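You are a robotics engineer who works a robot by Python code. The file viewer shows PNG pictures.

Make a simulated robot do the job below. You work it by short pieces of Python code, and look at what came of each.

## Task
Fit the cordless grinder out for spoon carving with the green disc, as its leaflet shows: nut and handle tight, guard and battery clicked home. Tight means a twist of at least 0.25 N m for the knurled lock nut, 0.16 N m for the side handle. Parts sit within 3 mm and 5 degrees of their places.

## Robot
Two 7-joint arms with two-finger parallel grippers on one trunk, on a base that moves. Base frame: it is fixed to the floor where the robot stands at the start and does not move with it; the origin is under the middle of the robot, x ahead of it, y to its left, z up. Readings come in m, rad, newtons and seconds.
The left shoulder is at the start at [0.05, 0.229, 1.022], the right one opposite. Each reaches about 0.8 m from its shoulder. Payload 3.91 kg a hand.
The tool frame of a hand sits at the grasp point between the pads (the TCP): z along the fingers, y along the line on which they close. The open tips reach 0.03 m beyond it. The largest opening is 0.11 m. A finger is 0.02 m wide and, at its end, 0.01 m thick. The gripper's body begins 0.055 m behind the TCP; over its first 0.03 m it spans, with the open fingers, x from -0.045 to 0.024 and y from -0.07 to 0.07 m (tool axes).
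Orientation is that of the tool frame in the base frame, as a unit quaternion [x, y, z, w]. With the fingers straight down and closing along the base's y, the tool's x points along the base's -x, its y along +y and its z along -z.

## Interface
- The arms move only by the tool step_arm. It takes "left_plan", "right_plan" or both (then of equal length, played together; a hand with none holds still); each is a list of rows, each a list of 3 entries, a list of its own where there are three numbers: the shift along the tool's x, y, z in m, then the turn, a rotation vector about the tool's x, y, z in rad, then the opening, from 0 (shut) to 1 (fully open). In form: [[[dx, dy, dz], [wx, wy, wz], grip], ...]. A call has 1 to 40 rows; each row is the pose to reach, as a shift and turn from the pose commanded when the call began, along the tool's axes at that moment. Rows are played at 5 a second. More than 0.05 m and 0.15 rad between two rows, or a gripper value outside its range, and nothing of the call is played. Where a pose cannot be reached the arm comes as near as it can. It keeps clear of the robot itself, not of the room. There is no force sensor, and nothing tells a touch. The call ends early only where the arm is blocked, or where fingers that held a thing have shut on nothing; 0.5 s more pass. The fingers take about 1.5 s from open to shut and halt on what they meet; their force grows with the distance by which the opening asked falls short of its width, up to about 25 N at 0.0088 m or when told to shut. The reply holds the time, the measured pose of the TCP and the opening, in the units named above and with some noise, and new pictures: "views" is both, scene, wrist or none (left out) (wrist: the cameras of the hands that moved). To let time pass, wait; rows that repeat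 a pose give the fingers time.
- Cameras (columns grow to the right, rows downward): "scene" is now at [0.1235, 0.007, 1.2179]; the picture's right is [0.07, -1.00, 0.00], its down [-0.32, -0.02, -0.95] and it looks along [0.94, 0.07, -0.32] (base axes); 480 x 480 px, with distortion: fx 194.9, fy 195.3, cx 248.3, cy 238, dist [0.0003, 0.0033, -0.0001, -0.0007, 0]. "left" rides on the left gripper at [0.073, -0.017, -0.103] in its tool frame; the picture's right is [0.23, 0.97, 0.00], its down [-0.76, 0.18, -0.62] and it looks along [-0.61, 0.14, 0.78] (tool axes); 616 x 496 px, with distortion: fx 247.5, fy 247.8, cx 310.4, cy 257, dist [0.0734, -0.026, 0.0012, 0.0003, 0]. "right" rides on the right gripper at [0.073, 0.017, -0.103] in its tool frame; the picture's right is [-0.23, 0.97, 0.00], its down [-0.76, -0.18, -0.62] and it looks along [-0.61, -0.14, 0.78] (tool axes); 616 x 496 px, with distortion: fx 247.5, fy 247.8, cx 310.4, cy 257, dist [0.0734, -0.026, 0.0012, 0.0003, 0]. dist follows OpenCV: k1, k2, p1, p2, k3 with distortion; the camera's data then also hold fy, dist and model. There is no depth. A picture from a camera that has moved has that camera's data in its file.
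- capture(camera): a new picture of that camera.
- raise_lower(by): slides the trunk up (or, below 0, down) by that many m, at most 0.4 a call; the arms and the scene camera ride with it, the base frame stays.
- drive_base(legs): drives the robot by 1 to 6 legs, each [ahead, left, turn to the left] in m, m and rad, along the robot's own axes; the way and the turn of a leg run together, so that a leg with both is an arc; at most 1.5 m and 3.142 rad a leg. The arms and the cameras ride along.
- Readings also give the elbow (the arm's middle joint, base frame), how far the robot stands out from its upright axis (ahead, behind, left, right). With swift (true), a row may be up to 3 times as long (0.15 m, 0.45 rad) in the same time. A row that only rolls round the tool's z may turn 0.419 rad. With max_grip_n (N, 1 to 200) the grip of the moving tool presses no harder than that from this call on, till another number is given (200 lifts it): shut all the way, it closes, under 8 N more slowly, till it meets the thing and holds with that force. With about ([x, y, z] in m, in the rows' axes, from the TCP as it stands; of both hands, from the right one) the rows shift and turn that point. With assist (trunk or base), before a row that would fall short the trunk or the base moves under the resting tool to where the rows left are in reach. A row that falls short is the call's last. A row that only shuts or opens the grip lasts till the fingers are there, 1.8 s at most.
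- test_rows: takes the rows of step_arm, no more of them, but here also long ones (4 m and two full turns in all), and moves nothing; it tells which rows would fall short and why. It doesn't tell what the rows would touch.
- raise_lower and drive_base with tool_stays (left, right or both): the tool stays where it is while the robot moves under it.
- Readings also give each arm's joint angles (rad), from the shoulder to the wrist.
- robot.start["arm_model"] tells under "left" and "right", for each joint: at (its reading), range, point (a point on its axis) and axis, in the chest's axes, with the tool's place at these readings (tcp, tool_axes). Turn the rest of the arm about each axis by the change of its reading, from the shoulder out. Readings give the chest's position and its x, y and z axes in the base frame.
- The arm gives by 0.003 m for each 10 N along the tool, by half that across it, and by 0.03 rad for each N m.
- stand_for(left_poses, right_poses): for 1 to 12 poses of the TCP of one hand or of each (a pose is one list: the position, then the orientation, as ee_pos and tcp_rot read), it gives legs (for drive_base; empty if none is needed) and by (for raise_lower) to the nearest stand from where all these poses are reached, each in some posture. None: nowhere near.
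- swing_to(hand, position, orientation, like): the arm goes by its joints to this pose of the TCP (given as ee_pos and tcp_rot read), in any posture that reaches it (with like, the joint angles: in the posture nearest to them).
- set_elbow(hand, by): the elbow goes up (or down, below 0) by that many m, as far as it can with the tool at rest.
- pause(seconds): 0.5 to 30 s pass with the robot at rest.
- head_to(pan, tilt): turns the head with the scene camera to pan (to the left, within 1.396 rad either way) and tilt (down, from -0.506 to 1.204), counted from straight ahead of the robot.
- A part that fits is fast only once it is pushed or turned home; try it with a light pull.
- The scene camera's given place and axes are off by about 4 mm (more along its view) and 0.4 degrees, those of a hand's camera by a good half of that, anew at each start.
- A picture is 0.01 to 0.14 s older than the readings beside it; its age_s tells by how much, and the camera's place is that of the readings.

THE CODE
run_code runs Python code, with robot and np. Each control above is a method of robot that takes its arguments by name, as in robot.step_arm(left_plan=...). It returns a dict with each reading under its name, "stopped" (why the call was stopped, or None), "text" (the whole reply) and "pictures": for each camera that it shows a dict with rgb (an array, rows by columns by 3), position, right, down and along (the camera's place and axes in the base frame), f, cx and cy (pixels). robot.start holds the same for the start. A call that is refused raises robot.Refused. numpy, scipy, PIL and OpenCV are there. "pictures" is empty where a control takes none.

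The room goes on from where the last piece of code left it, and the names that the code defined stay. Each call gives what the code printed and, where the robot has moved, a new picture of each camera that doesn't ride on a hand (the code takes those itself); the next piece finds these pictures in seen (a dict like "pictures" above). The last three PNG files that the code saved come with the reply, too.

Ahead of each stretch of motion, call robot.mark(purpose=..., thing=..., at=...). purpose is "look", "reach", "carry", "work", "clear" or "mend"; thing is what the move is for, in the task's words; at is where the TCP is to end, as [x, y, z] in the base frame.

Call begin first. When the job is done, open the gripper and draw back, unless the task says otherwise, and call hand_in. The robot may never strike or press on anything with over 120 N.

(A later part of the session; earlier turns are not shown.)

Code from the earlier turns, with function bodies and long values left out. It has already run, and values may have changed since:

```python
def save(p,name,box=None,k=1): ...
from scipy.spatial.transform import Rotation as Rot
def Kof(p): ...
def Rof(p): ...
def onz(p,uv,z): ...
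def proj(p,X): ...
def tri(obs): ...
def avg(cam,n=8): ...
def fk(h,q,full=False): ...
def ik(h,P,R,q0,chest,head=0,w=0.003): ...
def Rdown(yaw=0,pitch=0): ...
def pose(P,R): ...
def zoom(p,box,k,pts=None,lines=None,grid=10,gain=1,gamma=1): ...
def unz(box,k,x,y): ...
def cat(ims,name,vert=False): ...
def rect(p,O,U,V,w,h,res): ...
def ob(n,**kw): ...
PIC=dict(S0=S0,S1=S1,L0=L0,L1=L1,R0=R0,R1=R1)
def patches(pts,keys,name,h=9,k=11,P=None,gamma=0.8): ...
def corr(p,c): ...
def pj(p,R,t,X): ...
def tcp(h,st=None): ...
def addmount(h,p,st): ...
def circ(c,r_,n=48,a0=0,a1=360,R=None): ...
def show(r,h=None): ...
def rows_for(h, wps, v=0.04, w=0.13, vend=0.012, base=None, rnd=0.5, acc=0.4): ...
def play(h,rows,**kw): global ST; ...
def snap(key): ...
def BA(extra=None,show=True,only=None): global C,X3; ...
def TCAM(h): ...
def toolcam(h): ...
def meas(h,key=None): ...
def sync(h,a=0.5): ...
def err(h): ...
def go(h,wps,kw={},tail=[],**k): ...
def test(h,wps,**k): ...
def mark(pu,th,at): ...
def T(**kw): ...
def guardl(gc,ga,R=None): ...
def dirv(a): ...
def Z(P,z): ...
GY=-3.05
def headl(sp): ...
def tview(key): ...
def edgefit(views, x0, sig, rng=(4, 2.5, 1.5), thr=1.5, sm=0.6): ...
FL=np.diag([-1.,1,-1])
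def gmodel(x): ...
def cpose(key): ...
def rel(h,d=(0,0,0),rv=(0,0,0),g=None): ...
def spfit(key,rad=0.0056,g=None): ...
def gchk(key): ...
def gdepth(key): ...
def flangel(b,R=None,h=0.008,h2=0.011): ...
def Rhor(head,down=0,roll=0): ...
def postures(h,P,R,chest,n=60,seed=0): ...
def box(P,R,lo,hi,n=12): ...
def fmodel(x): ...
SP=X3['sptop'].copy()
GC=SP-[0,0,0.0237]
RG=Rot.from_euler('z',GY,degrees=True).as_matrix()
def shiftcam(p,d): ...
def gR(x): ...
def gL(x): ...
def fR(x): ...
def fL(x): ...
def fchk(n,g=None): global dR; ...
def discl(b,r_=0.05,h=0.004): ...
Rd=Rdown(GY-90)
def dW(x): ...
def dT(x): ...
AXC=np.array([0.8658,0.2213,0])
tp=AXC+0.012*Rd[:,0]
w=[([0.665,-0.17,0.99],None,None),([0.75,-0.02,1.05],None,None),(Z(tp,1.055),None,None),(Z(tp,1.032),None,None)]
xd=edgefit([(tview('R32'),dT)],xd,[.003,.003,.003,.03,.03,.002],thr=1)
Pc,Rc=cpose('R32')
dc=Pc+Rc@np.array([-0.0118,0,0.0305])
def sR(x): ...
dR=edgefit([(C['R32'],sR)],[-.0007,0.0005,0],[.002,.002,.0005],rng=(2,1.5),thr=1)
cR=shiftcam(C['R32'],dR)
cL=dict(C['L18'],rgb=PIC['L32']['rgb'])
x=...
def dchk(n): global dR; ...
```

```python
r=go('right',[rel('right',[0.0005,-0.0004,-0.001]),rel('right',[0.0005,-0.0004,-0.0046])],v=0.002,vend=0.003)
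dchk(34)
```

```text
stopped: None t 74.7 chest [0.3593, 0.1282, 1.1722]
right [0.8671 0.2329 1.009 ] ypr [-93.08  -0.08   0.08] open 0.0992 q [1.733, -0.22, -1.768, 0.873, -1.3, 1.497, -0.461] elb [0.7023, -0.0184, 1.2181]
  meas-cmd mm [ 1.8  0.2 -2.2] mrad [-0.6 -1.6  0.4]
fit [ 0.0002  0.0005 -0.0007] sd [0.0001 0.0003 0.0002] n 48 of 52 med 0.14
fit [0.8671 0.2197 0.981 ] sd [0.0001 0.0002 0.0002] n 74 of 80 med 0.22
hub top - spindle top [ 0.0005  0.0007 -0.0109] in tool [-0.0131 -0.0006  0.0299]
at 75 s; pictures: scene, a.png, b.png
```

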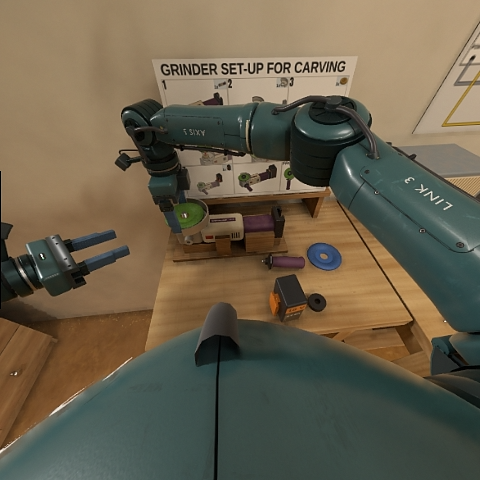

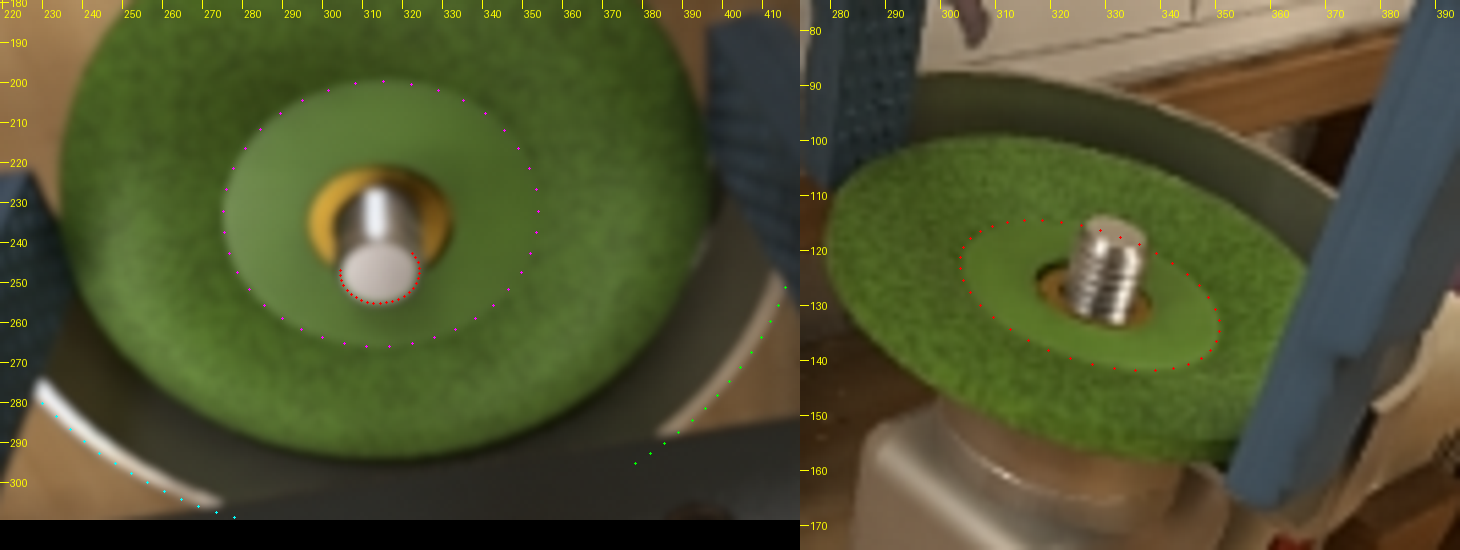

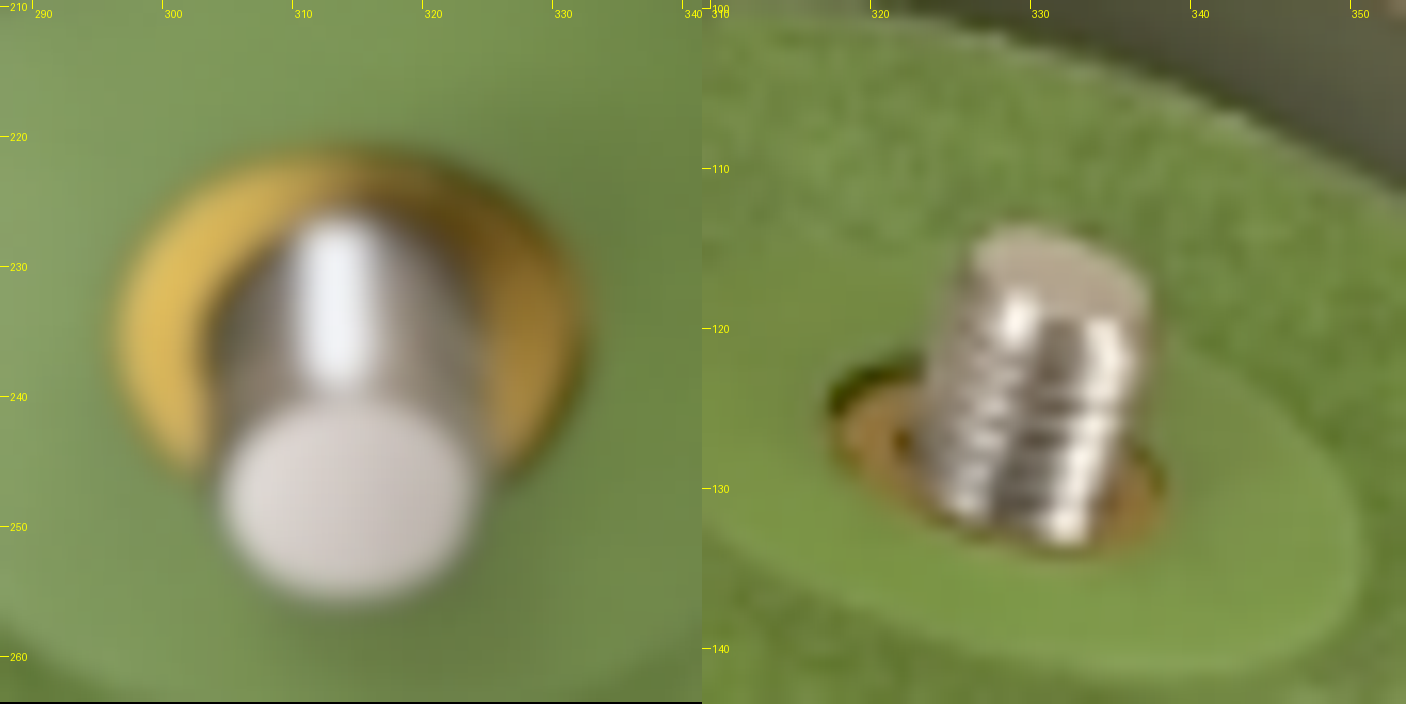

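```python
nt=T(L5=(542,237),R1=(264.7,100.3),S2=(316.5,300.7))
mark('clear','green disc',Z(tp,1.05))
r=go('right',[rel('right',[-0.0003,0,-0.001])],v=0.003,tail=[1.0])
mark('reach','lock nut',Z(nt,0.883))
w=[rel('right',[0,0.003,0.045]),([0.75,0.06,1.045],None,0.75),(Z(nt,1.0),None,0.6),(Z(nt,0.915),None,None)]
test('right',w)
r=go('right',w,v=0.035)
snap('R35');snap('L35');snap('S35')
def nutl(t,h=0.014,r_=0.022): return [circ(t,r_),circ(t-[0,0,h],r_),circ(t,0.007)]
zoom(C['R35'],(230,130,400,270),7,lines=nutl(nt),gamma=.6).save('a.png')
cL=dict(C['L18'],rgb=PIC['L35']['rgb'])
x=edgefit([(cL,lambda x:[circ(x[:3],0.025,40)])],SP-[0,0,.011],[.0003,.0003,.002],rng=(2.5,1.5),thr=1);print(x-SP)
zoom(cL,(270,75,395,175),9,lines=[circ(x,0.025),circ(x,0.05)]).save('b.png')
zoom(C['R35'],(0,0,616,400),2,gamma=.7,grid=50).save('c.png')
```

```text
[ 0.6383 -0.0804  0.8626] [1.2, 0.3, 0.4]
stopped: None t 75.4 chest [0.3594, 0.1282, 1.1721]
right [0.8666 0.2324 1.0083] ypr [-93.08  -0.08   0.08] open 0.1101 q [1.73, -0.215, -1.77, 0.881, -1.302, 1.494, -0.459] elb [0.7039, -0.0207, 1.2149]
  meas-cmd mm [ 0.8 -0.3 -2.9] mrad [-1.1 -1.1  0.1]
16 rows: every row is in reach
stopped: None t 79.5 chest [0.3594, 0.1282, 1.1717]
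right [ 0.6382 -0.0813  0.9135] ypr [-93.16  -0.4    0.09] open 0.0661 q [1.744, 1.026, -2.068, 2.457, -1.792, 1.288, -0.086] elb [0.5775, -0.3611, 1.1907]
  meas-cmd mm [-0.2 -0.1 -1.5] mrad [-6.9 -1.7 -1.4]
fit [0.8671 0.2191 0.9808] sd [0.0003 0.0003 0.0002] n 37 of 40 med 0.21
[ 0.0005  0.     -0.0111]
at 79 s; pictures: scene, a.png, b.png, c.png
```

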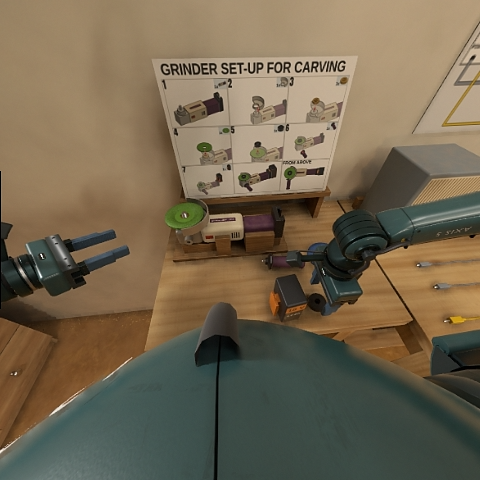

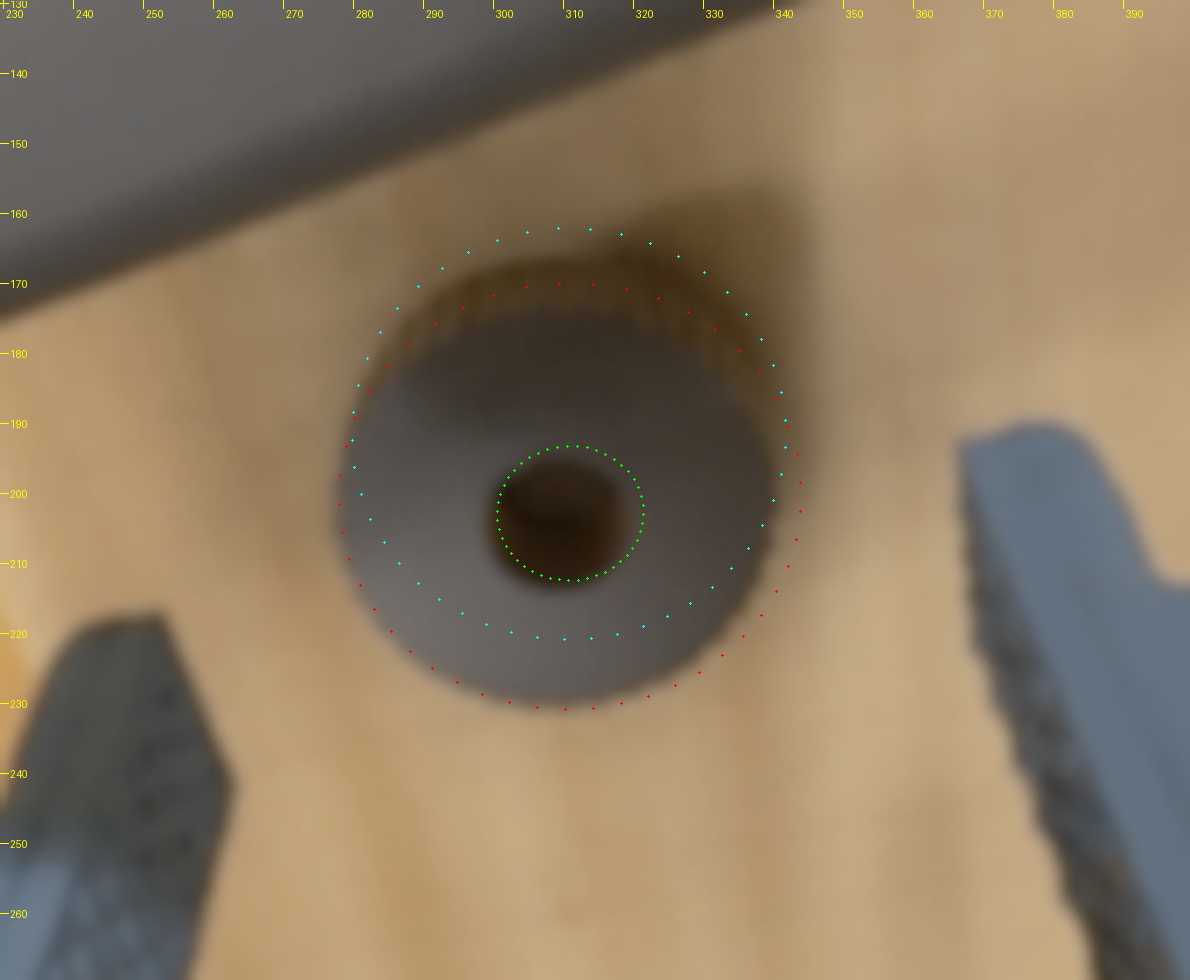

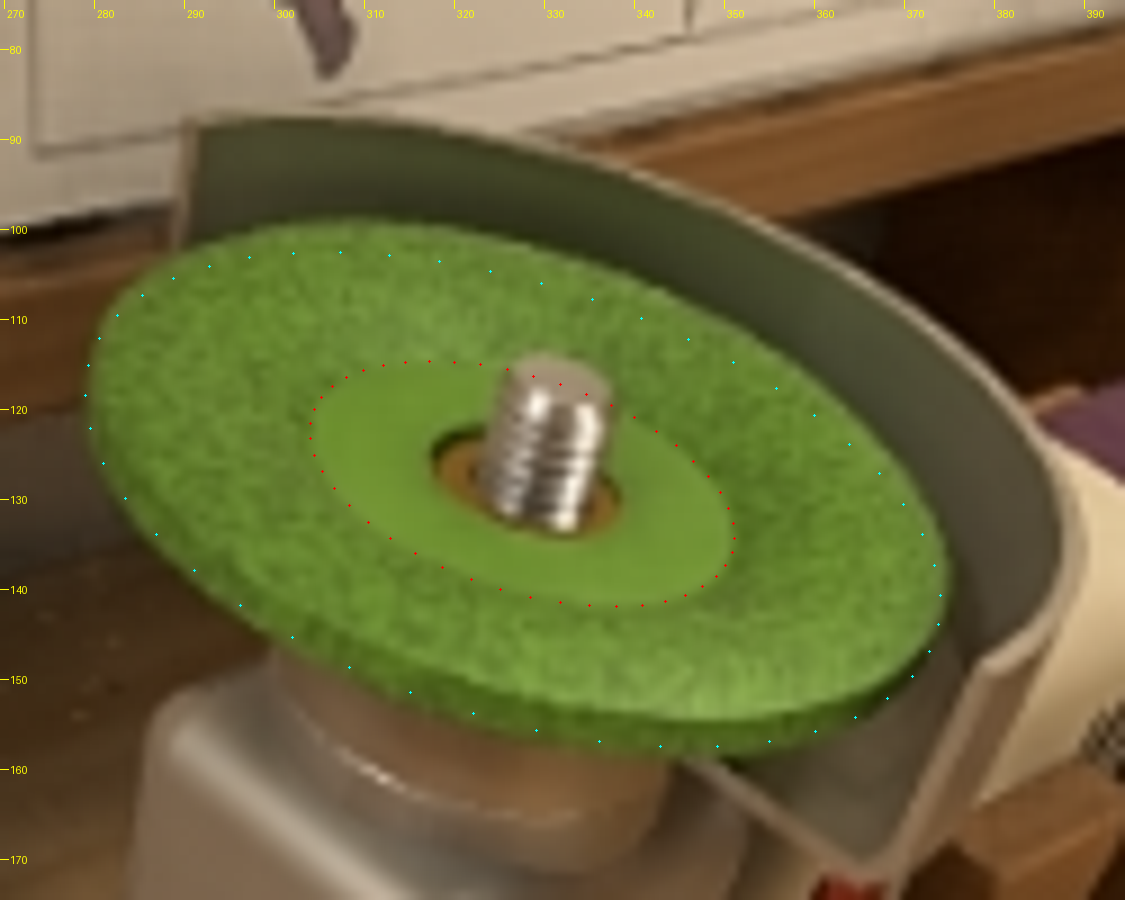

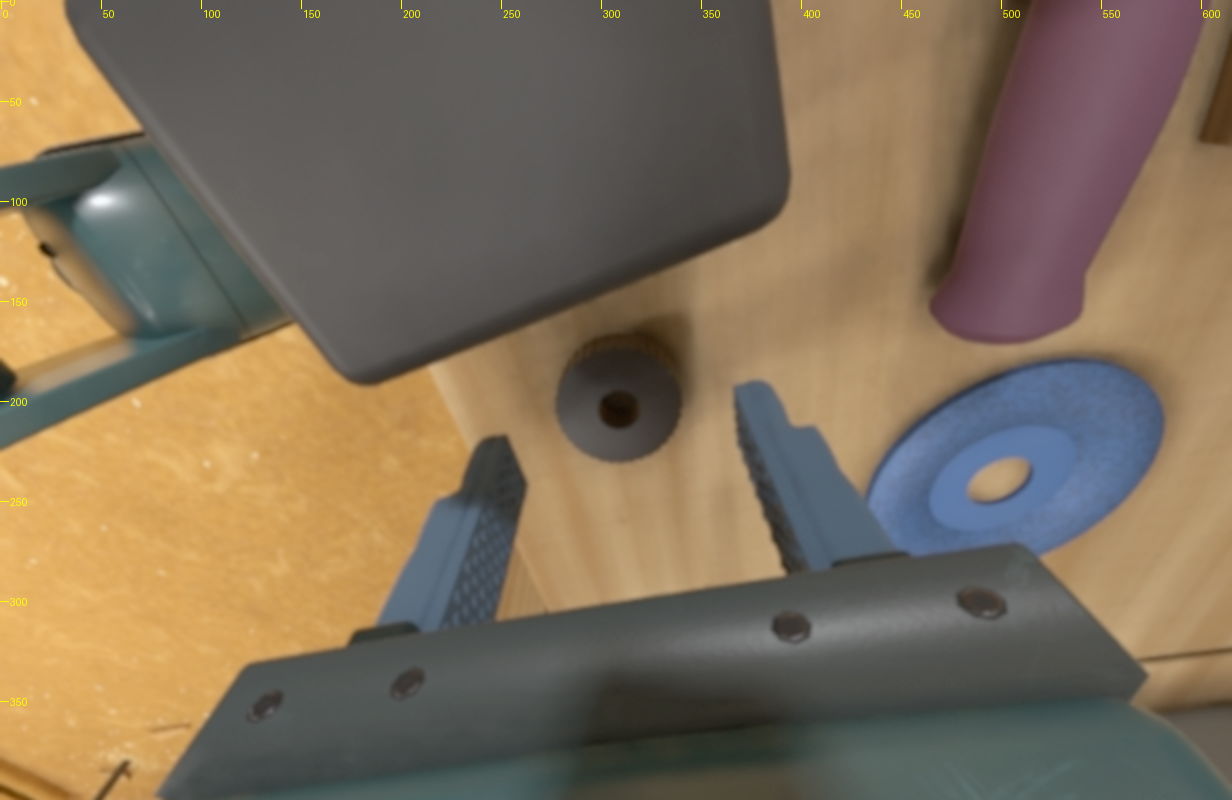

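```python
def nW(x): c=x[:3];return [circ(c,x[3],30,170,370),circ(c,x[4],24),circ(c-[0,0,x[5]],x[3],12,95,150),circ(c,x[3],16,40,150)]
xn=edgefit([(C['R35'],nW)],[nt[0]-.0013,nt[1]-.001,0.862,0.021,0.0068,0.014],[.002,.002,.0003,.001,.001,.002],thr=.7,rng=(2.5,1.5))
Pc,Rc=cpose('R35');print(Rc.T@(xn[:3]-Pc))
d=Z(xn[:3]-Pc,0.885-meas('right')[0][2]);print(d)
r=go('right',[rel('right',Z(d,-0.012),[0.35,0,0]),rel('right',d,[0.35,0,0])],v=0.012,vend=0.005)
snap('R36')
xn=edgefit([(C['R36'],nW)],xn,[.002,.002,.0003,.001,.001,.002],thr=.7)
Pc,Rc=cpose('R36');print(Rc.T@(xn[:3]-Pc),meas('right')[0])
zoom(C['R36'],(230,150,400,280),7,lines=nW(xn),gamma=.6).save('a.png')
```

```text
fit [ 0.6366 -0.0814  0.862   0.021   0.0068  0.0126] sd [0.0001 0.0002 0.0003 0.0001 0.0001 0.0007] n 80 of 82 med 0.12
[-0.0014 -0.0015  0.0515]
[-0.0015 -0.0016 -0.0285]
stopped: None t 80.8 chest [0.3595, 0.1282, 1.1717]
right [ 0.6347 -0.0814  0.884 ] ypr [-93.08   0.08   0.08] open 0.0661 q [1.66, 1.023, -2.108, 2.435, -1.904, 1.239, -0.073] elb [0.5789, -0.3584, 1.1776]
  meas-cmd mm [-2.2  0.2 -2.1] mrad [-4.9 -1.8 -0.5]
fit [ 0.6359 -0.0824  0.862   0.0211  0.0069  0.013 ] sd [0.0001 0.0002 0.0003 0.0001 0.0001 0.0006] n 78 of 82 med 0.21
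[-0.      0.0012  0.0228] [ 0.6346 -0.0818  0.8844]
at 81 s; pictures: scene, a.png
```

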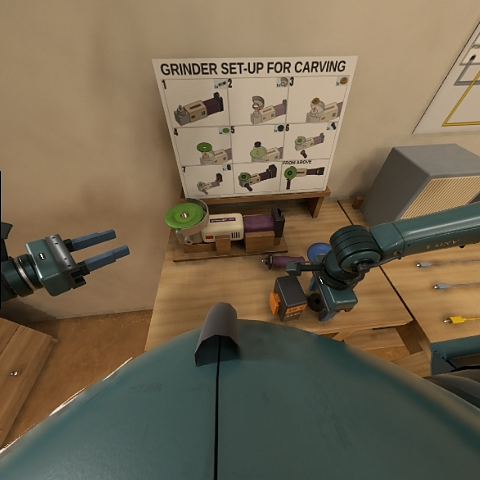

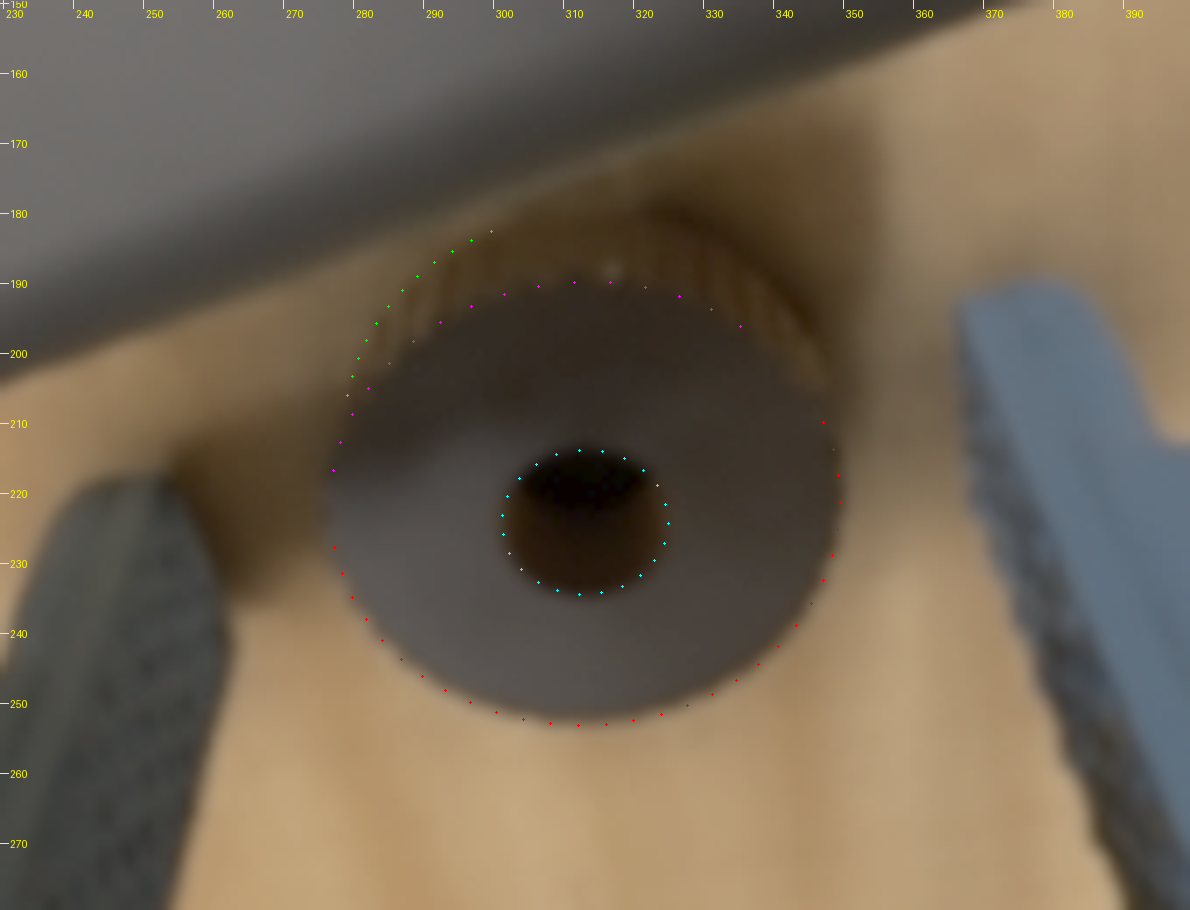

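```python
print('leaflet');T(S1=(226.3,269.8),S2=(185.5,199),L18=(265.5,100.5),R32=(437,172));T(S1=(281.2,236),S2=(232,162),L18=(355,14));T(S1=(284.4,164),S2=(228,78.5),S0=(247.3,167.3))
r=go('right',[rel('right',[0.0005,0,0.0005])],tail=[0.0],kw=dict(max_grip_n=7))
snap('R37')
def nT(x):
    R=FL@Rot.from_rotvec([x[3],x[4],0]).as_matrix();c=x[:3]
    return [circ(c,0.021,24,-60,60,R=R),circ(c,0.0068,24,R=R),circ(c,0.021,16,130,230,R=R),circ(c-R@[0,0,x[5]],0.021,16,140,220,R=R)]
xt=edgefit([(tview('R37'),nT)],[0,0,0.0225,0,0,0.0135],[.002,.001,.001,.005,.005,.001],thr=.7)
zoom(tview('R37'),(230,150,400,280),7,lines=nT(xt),gamma=.6).save('a.png')
tp=np.array([0.8658,0.2208,0])
w=[rel('right',[0,-0.003,0.05]),([0.675,-0.075,1.01],Rdown(-75),None),([0.77,0.06,1.06],Rdown(-20),None),(Z(tp,1.062),Rdown(40),None),(Z(tp,1.037),None,None)]
test('right',w)
```

```text
leaflet
[0.9519 0.2244 0.9679] [0.8, 0.2, 1.9, 0.2]
[0.9639 0.0799 1.0537] [2.7, 3.6, 19.1]
[0.9858 0.0785 1.2344] [1.0, 1.1, 0.0]
stopped: None t 83.1 chest [0.3594, 0.1282, 1.1717]
right [ 0.6362 -0.0822  0.8848] ypr [-93.08   0.09   0.24] open 0.0417 q [1.663, 1.025, -2.105, 2.433, -1.899, 1.239, -0.077] elb [0.5797, -0.3582, 1.1778]
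  meas-cmd mm [-1.1  0.1 -2.2] mrad [-4.1 -3.7 -0.5]
fit [ 0.0004 -0.0001  0.0235 -0.0005  0.001   0.0132] sd [0.0003 0.0001 0.0005 0.0047 0.005  0.0004] n 78 of 80 med 0.2
23 rows: every row is in reach
at 83 s; pictures: scene, a.png
```

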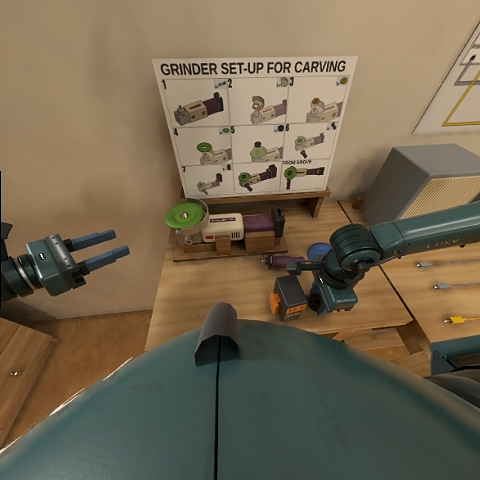

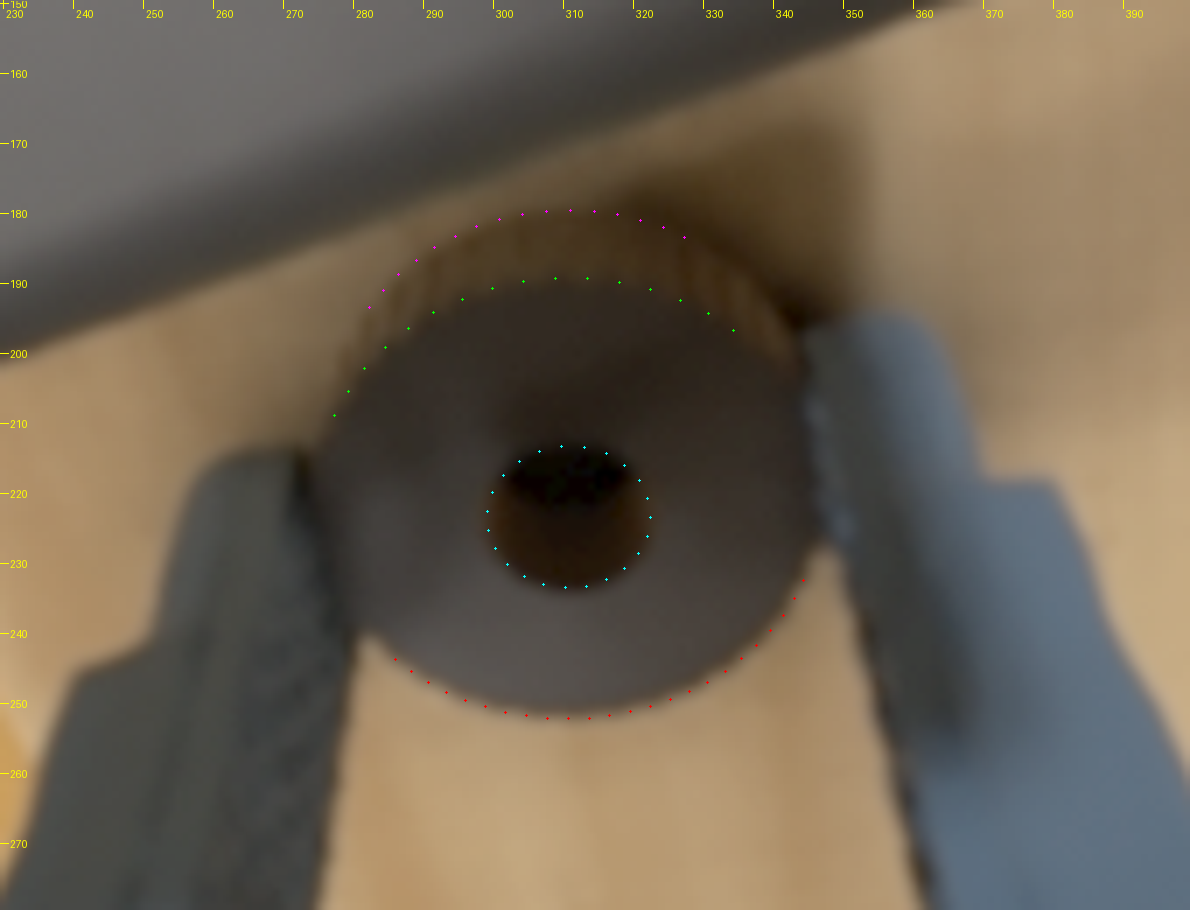

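```python
mark('carry','lock nut',Z(tp,1.028))
r=go('right',w,kw=dict(max_grip_n=18))
snap('R38');snap('L38');snap('S38')
def housing(c,a=0.012,b=0.012,d0=0.0,d1=-0.024): return box(c['position'],Rof(c),[-a,-b,d1],[a,b,d0])
cat([zoom(C['S2'],(360,55,460,150),6,lines=[housing(C['R2'])],gamma=.6),zoom(C['L18'],(490,20,550,85),9,lines=[housing(C['R18'])],gamma=.6),zoom(C['S1'],(105,0,175,75),6,lines=[housing(C['L1'])],gamma=.6)],'c.png')
HUB=SP+[0.0004,0,-0.0111]
def hR(x):
    t=GC+x[:3]+[0,0,.025]
    return [circ(t,0.061,30,185,300,R=RG),circ(t,0.0584,30,185,300,R=RG),circ(HUB+x[:3],0.025,20,170,280,R=RG)]
def nchk(n,hR=hR):
    global dR
    k='R%d'%n;kl='L%d'%n;snap(k);snap(kl);cL=dict(C['L18'],rgb=PIC[kl]['rgb'])
    x2=edgefit([(tview(k),nT)],xt,[.002,.001,.001,.02,.02,.0002],thr=.7)
    Pc,Rc=cpose(k);dR=edgefit([(C[k],hR)],[0,0.001,0],[.002,.002,.0005],rng=(2.5,1.5),thr=1);cR=shiftcam(C[k],dR)
    c0=Pc-dR+Rc@x2[:3];print('right only: nut bottom - spindle top',c0-SP-[0,0,.014])
    ls=[circ(c0,0.021),circ(c0-[0,0,.014],0.021),circ(c0,0.0068),circ(SP,.0056,16)]
    cat([zoom(cR,(200,90,420,290),3.6,lines=hR(np.zeros(3))+ls[:1],gamma=.7,grid=20),zoom(cL,(290,65,375,155),8,lines=ls,gamma=.7)],'a.png')
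    return c0,cR,cL
c0,cR,cL=nchk(38)
```

```text
stopped: None t 88.2 chest [0.3595, 0.1282, 1.1722]
right [0.8672 0.2188 1.0351] ypr [39.77  0.22 -0.28] open 0.0411 q [1.73, -0.173, -1.653, 0.915, -1.382, 1.587, -2.766] elb [0.7069, -0.0338, 1.2181]
  meas-cmd mm [ 1.4 -1.6 -1.1] mrad [-6.2  0.7 -3. ]
fit [ 0.0005  0.0001  0.023  -0.     -0.002   0.0132] sd [0.0002 0.0001 0.0004 0.0121 0.0096 0.0002] n 75 of 80 med 0.22
fit [-0.0008  0.0024  0.0032] sd [0.0001 0.0001 0.0005] n 80 of 80 med 0.35
right only: nut bottom - spindle top [ 0.0008 -0.0021  0.0046]
at 88 s; pictures: scene, c.png, a.png
```

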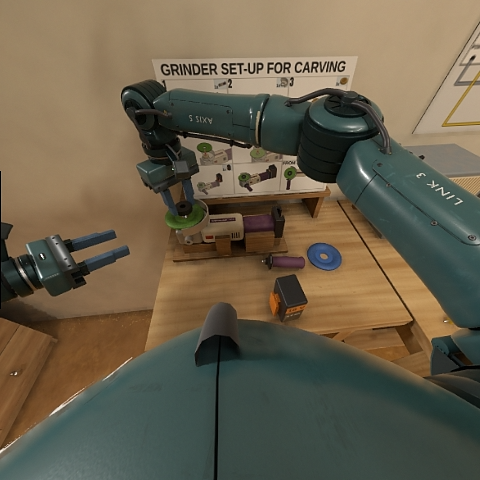

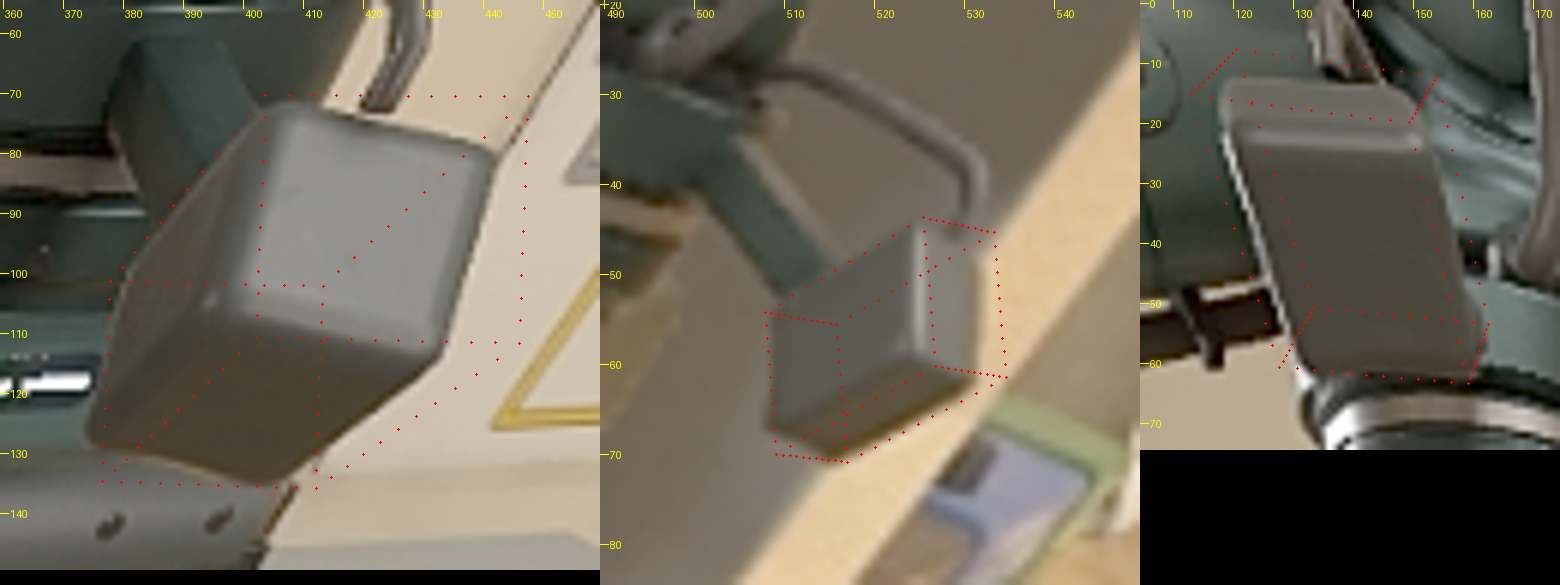

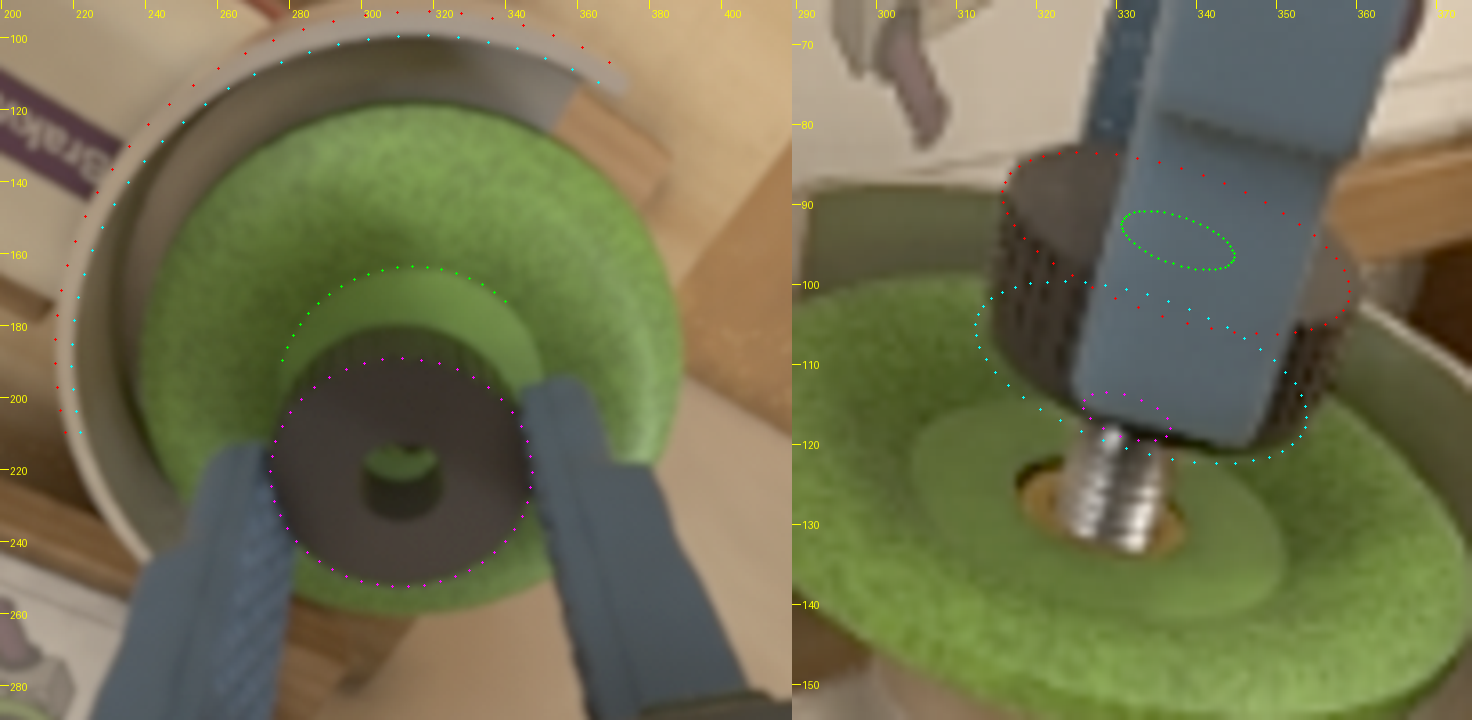

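```python
def njoint(n):
    k='R%d'%n;cL=dict(C['L18'],rgb=PIC['L%d'%n]['rgb']);Pc,Rc=cpose(k);c0=Pc+Rc@xt[:3]
    def fR_(x):
        t=GC+x[:3]+[0,0,.025+x[3]]
        return [circ(t,0.061,30,185,300,R=RG),circ(t,0.0584,30,185,300,R=RG),circ(HUB+x[:3],0.025,30,160,290,R=RG)]
    def fL_(x):
        c=c0-x[:3]
        return [circ(c,.021,14,-10,70),circ(c,.021,10,215,260),circ(c-[0,0,x[4]],.021,14,35,100),circ(c-[0,0,x[4]],.021,10,175,215)]
    x=edgefit([(C[k],fR_),(cL,fL_)],np.r_[dR,0,.0135],[.002,.002,.002,.001,.0005],rng=(2.5,1.5),thr=1)
    print('nut bottom - spindle top',c0-x[:3]-SP-[0,0,x[4]])
    cat([zoom(C[k],(200,90,420,290),3.6,lines=fR_(x),gamma=.7,grid=20),zoom(cL,(290,65,375,155),8,lines=fL_(x),gamma=.7)],'a.png')
njoint(38)
```

```text
fit [-0.0005  0.0022  0.0036 -0.0022  0.0114] sd [0.0001 0.0001 0.0003 0.0005 0.0003] n 119 of 138 med 0.2
nut bottom - spindle top [ 0.0008 -0.002   0.0063]
at 88 s; pictures: a.png
```

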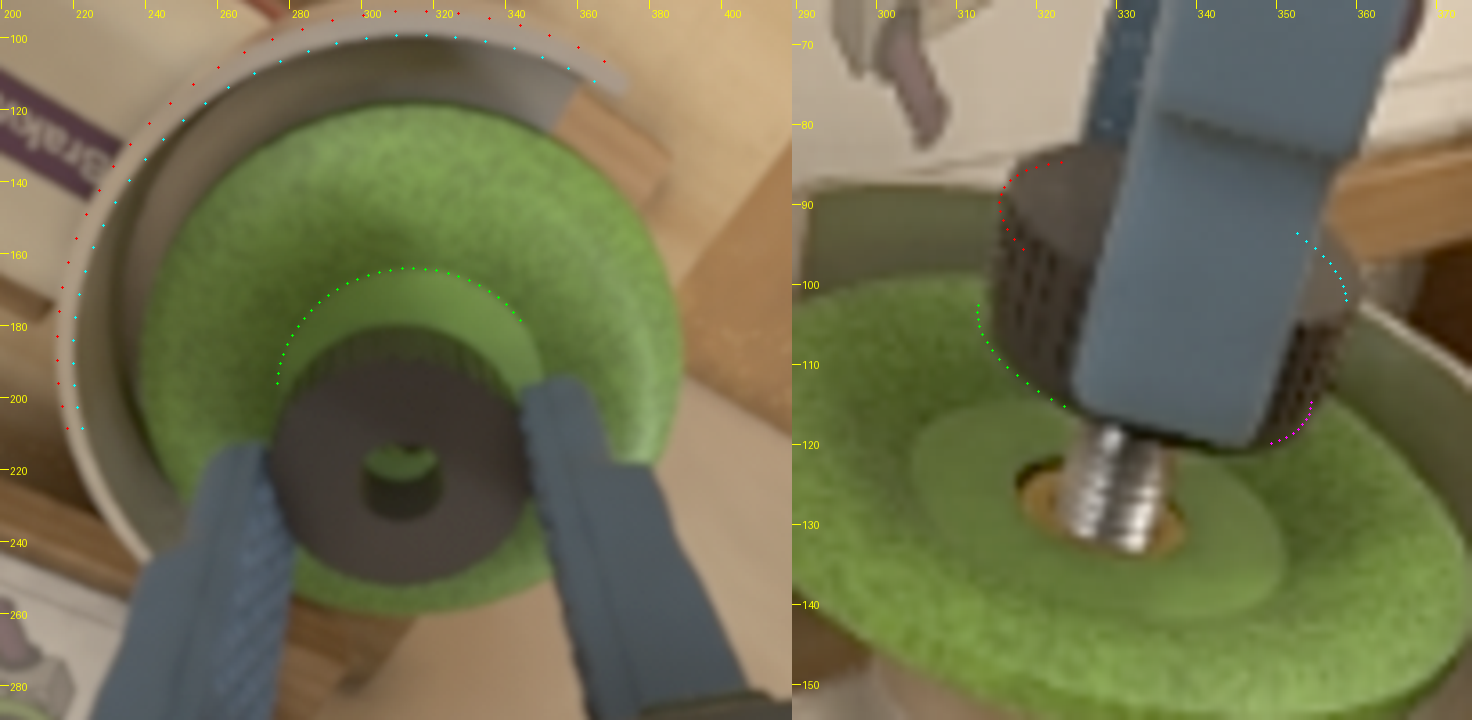

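```python
def nchk(n):
    global dR
    k='R%d'%n;kl='L%d'%n;snap(k);snap(kl);cL=dict(C['L18'],rgb=PIC[kl]['rgb'])
    x2=edgefit([(tview(k),nT)],xt,[.002,.001,.001,.02,.02,.0002],thr=.7)
    Pc,Rc=cpose(k);c0=Pc+Rc@x2[:3];print('reading: nut top - spindle top',c0-SP)
    c=Z(SP,c0[2]);ls=[circ(c,0.021),circ(c-[0,0,.013],0.021),circ(SP,.0056,16)]
    ax=[circ(Z(c0,HUB[2]),.025),circ(Z(c0,HUB[2]+.003),.05),circ(Z(c0,GC[2]+.025),.061,60),circ(Z(c0,SP[2]),.0056,16)]
    cat([zoom(C[k],(200,90,420,290),3.6,lines=ax,gamma=.7,grid=20),zoom(cL,(290,65,375,155),8,lines=ls,gamma=.7)],'a.png')
r=go('right',[rel('right',[-0.0003,0.0023,-0.0055])],v=0.004)
nchk(39)
```

```text
stopped: None t 89.0 chest [0.3595, 0.1283, 1.1722]
right [0.8666 0.2229 1.0286] ypr [39.73  0.33 -0.25] open 0.0411 q [1.719, -0.182, -1.658, 0.911, -1.388, 1.578, -2.761] elb [0.7068, -0.0285, 1.2148]
  meas-cmd mm [ 0.8 -0.  -2.8] mrad [-6.5  2.3 -3.9]
fit [ 0.0006 -0.      0.0229  0.0094 -0.0046  0.0132] sd [0.0002 0.0001 0.0004 0.0121 0.0087 0.0002] n 76 of 80 med 0.13
reading: nut top - spindle top [-0.0012  0.0038  0.0139]
at 89 s; pictures: scene, a.png
```

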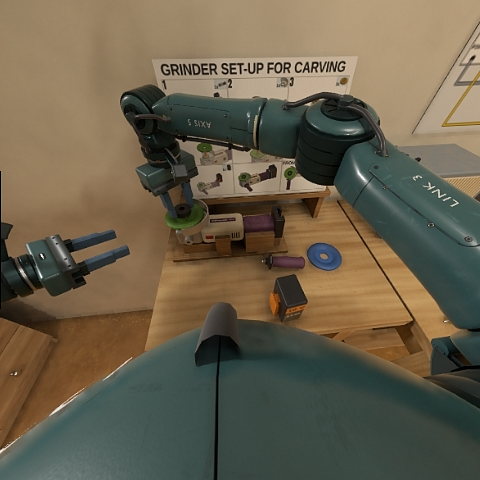

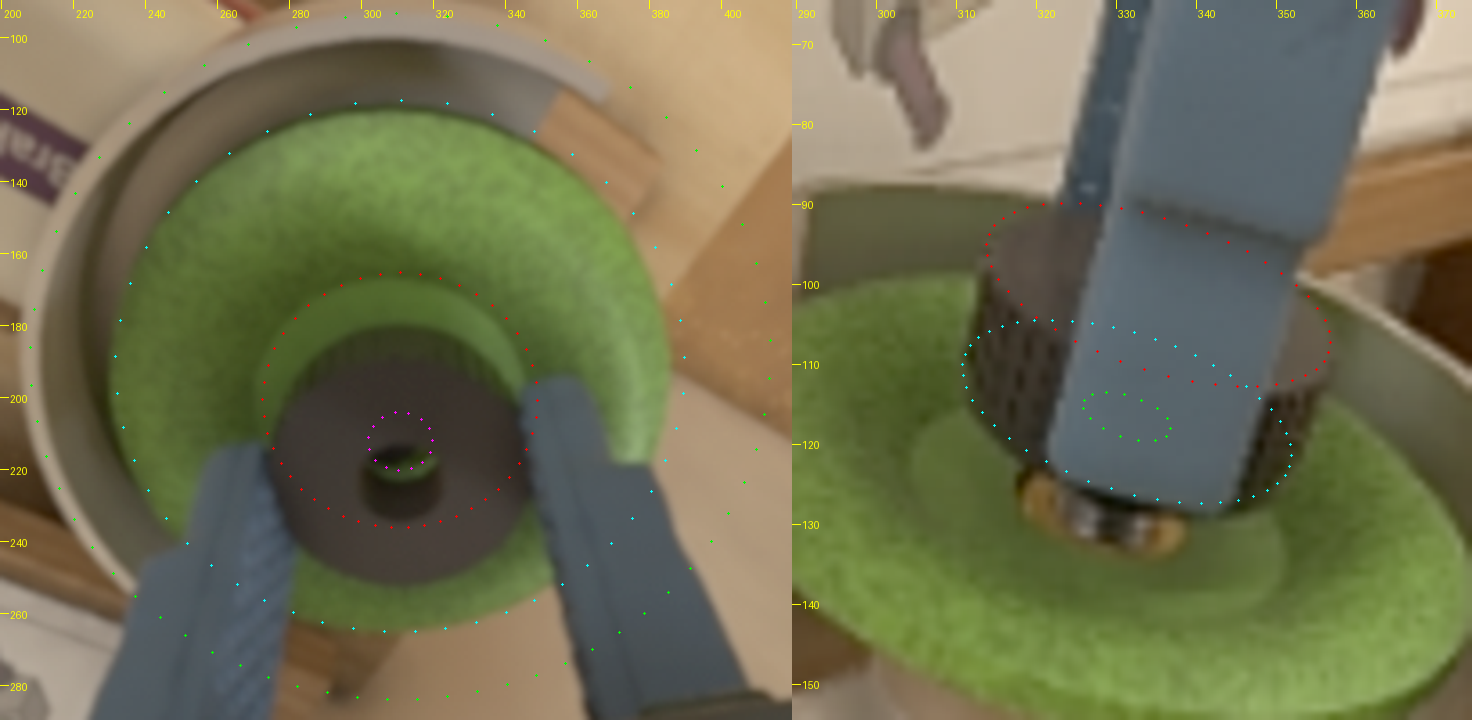

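```python
r=go('right',[rel('right',[0.0011,-0.0014,0]),rel('right',[0.0011,-0.0014,-0.004])],v=0.002,vend=0.003)
nchk(40)
```

```text
stopped: None t 90.4 chest [0.3594, 0.1283, 1.1722]
right [0.8673 0.2206 1.0275] ypr [39.77  0.19 -0.18] open 0.0411 q [1.714, -0.175, -1.66, 0.916, -1.391, 1.571, -2.763] elb [0.7075, -0.0309, 1.2163]
  meas-cmd mm [ 1.1 -0.8 -0.8] mrad [-4.5  1.  -3.5]
fit [ 0.0005  0.0001  0.0228  0.008  -0.      0.0132] sd [0.0002 0.0001 0.0004 0.0141 0.0096 0.0002] n 75 of 80 med 0.2
reading: nut top - spindle top [0.001  0.0018 0.0111]
at 90 s; pictures: scene, a.png
```

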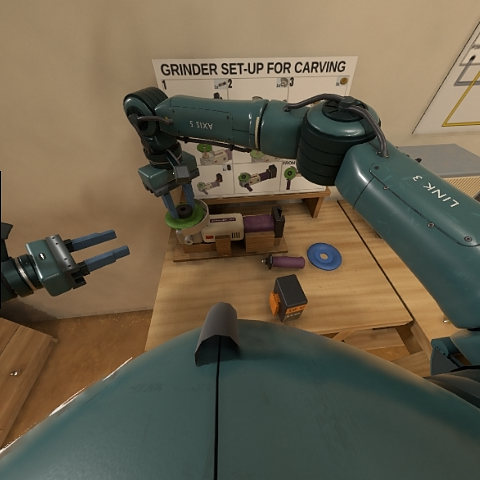

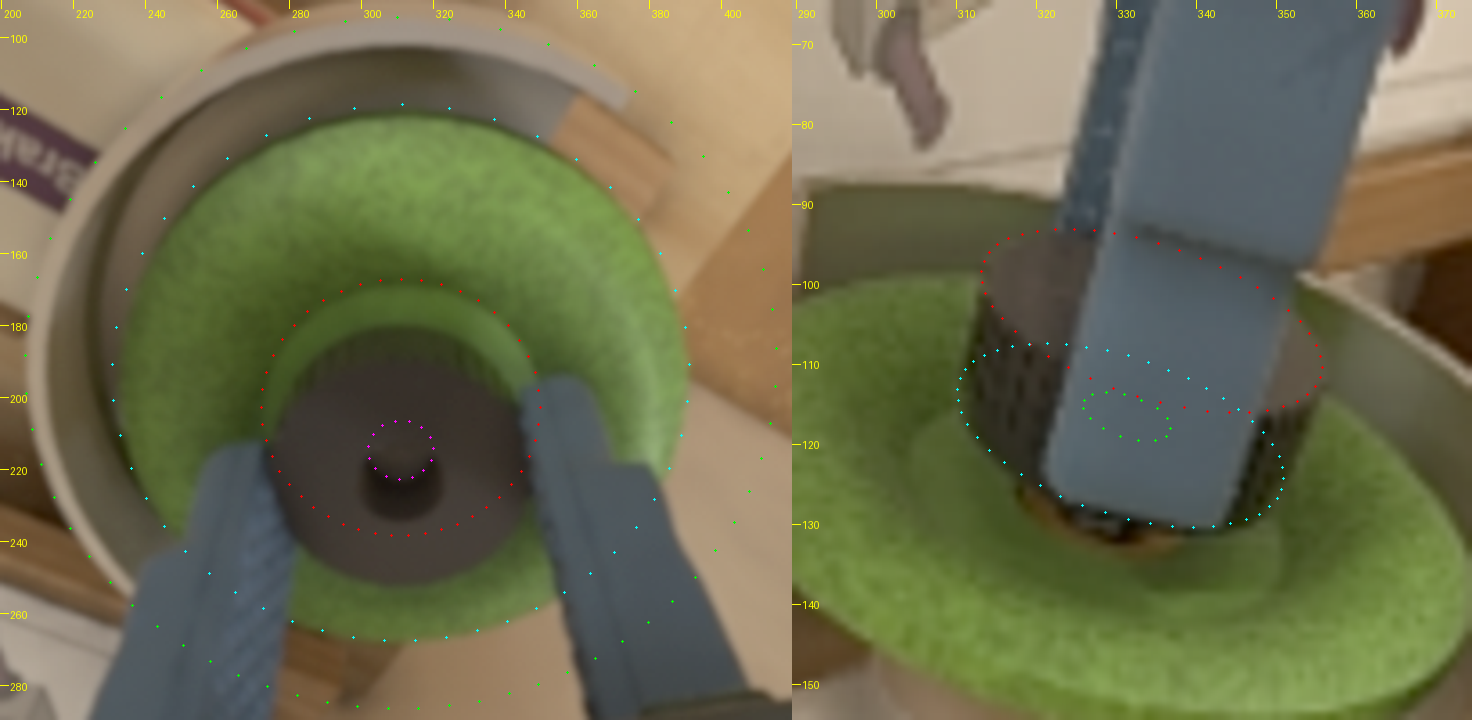

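```python
r=go('right',[rel('right',[0,0,-0.003])],v=0.002,vend=0.003)
nchk(41)
```

```text
stopped: None t 91.2 chest [0.3594, 0.1278, 1.1723]
right [0.8673 0.2206 1.0275] ypr [39.77  0.19 -0.18] open 0.0411 q [1.712, -0.176, -1.66, 0.911, -1.391, 1.571, -2.766] elb [0.7055, -0.0309, 1.2147]
  meas-cmd mm [ 1.2 -0.8  2.2] mrad [-4.4  1.  -3.4]
fit [ 0.0004  0.0001  0.0228  0.0062 -0.0001  0.0132] sd [0.0002 0.0001 0.0004 0.0138 0.0097 0.0002] n 74 of 80 med 0.19
reading: nut top - spindle top [0.0011 0.0018 0.0111]
at 91 s; pictures: scene, a.png
```

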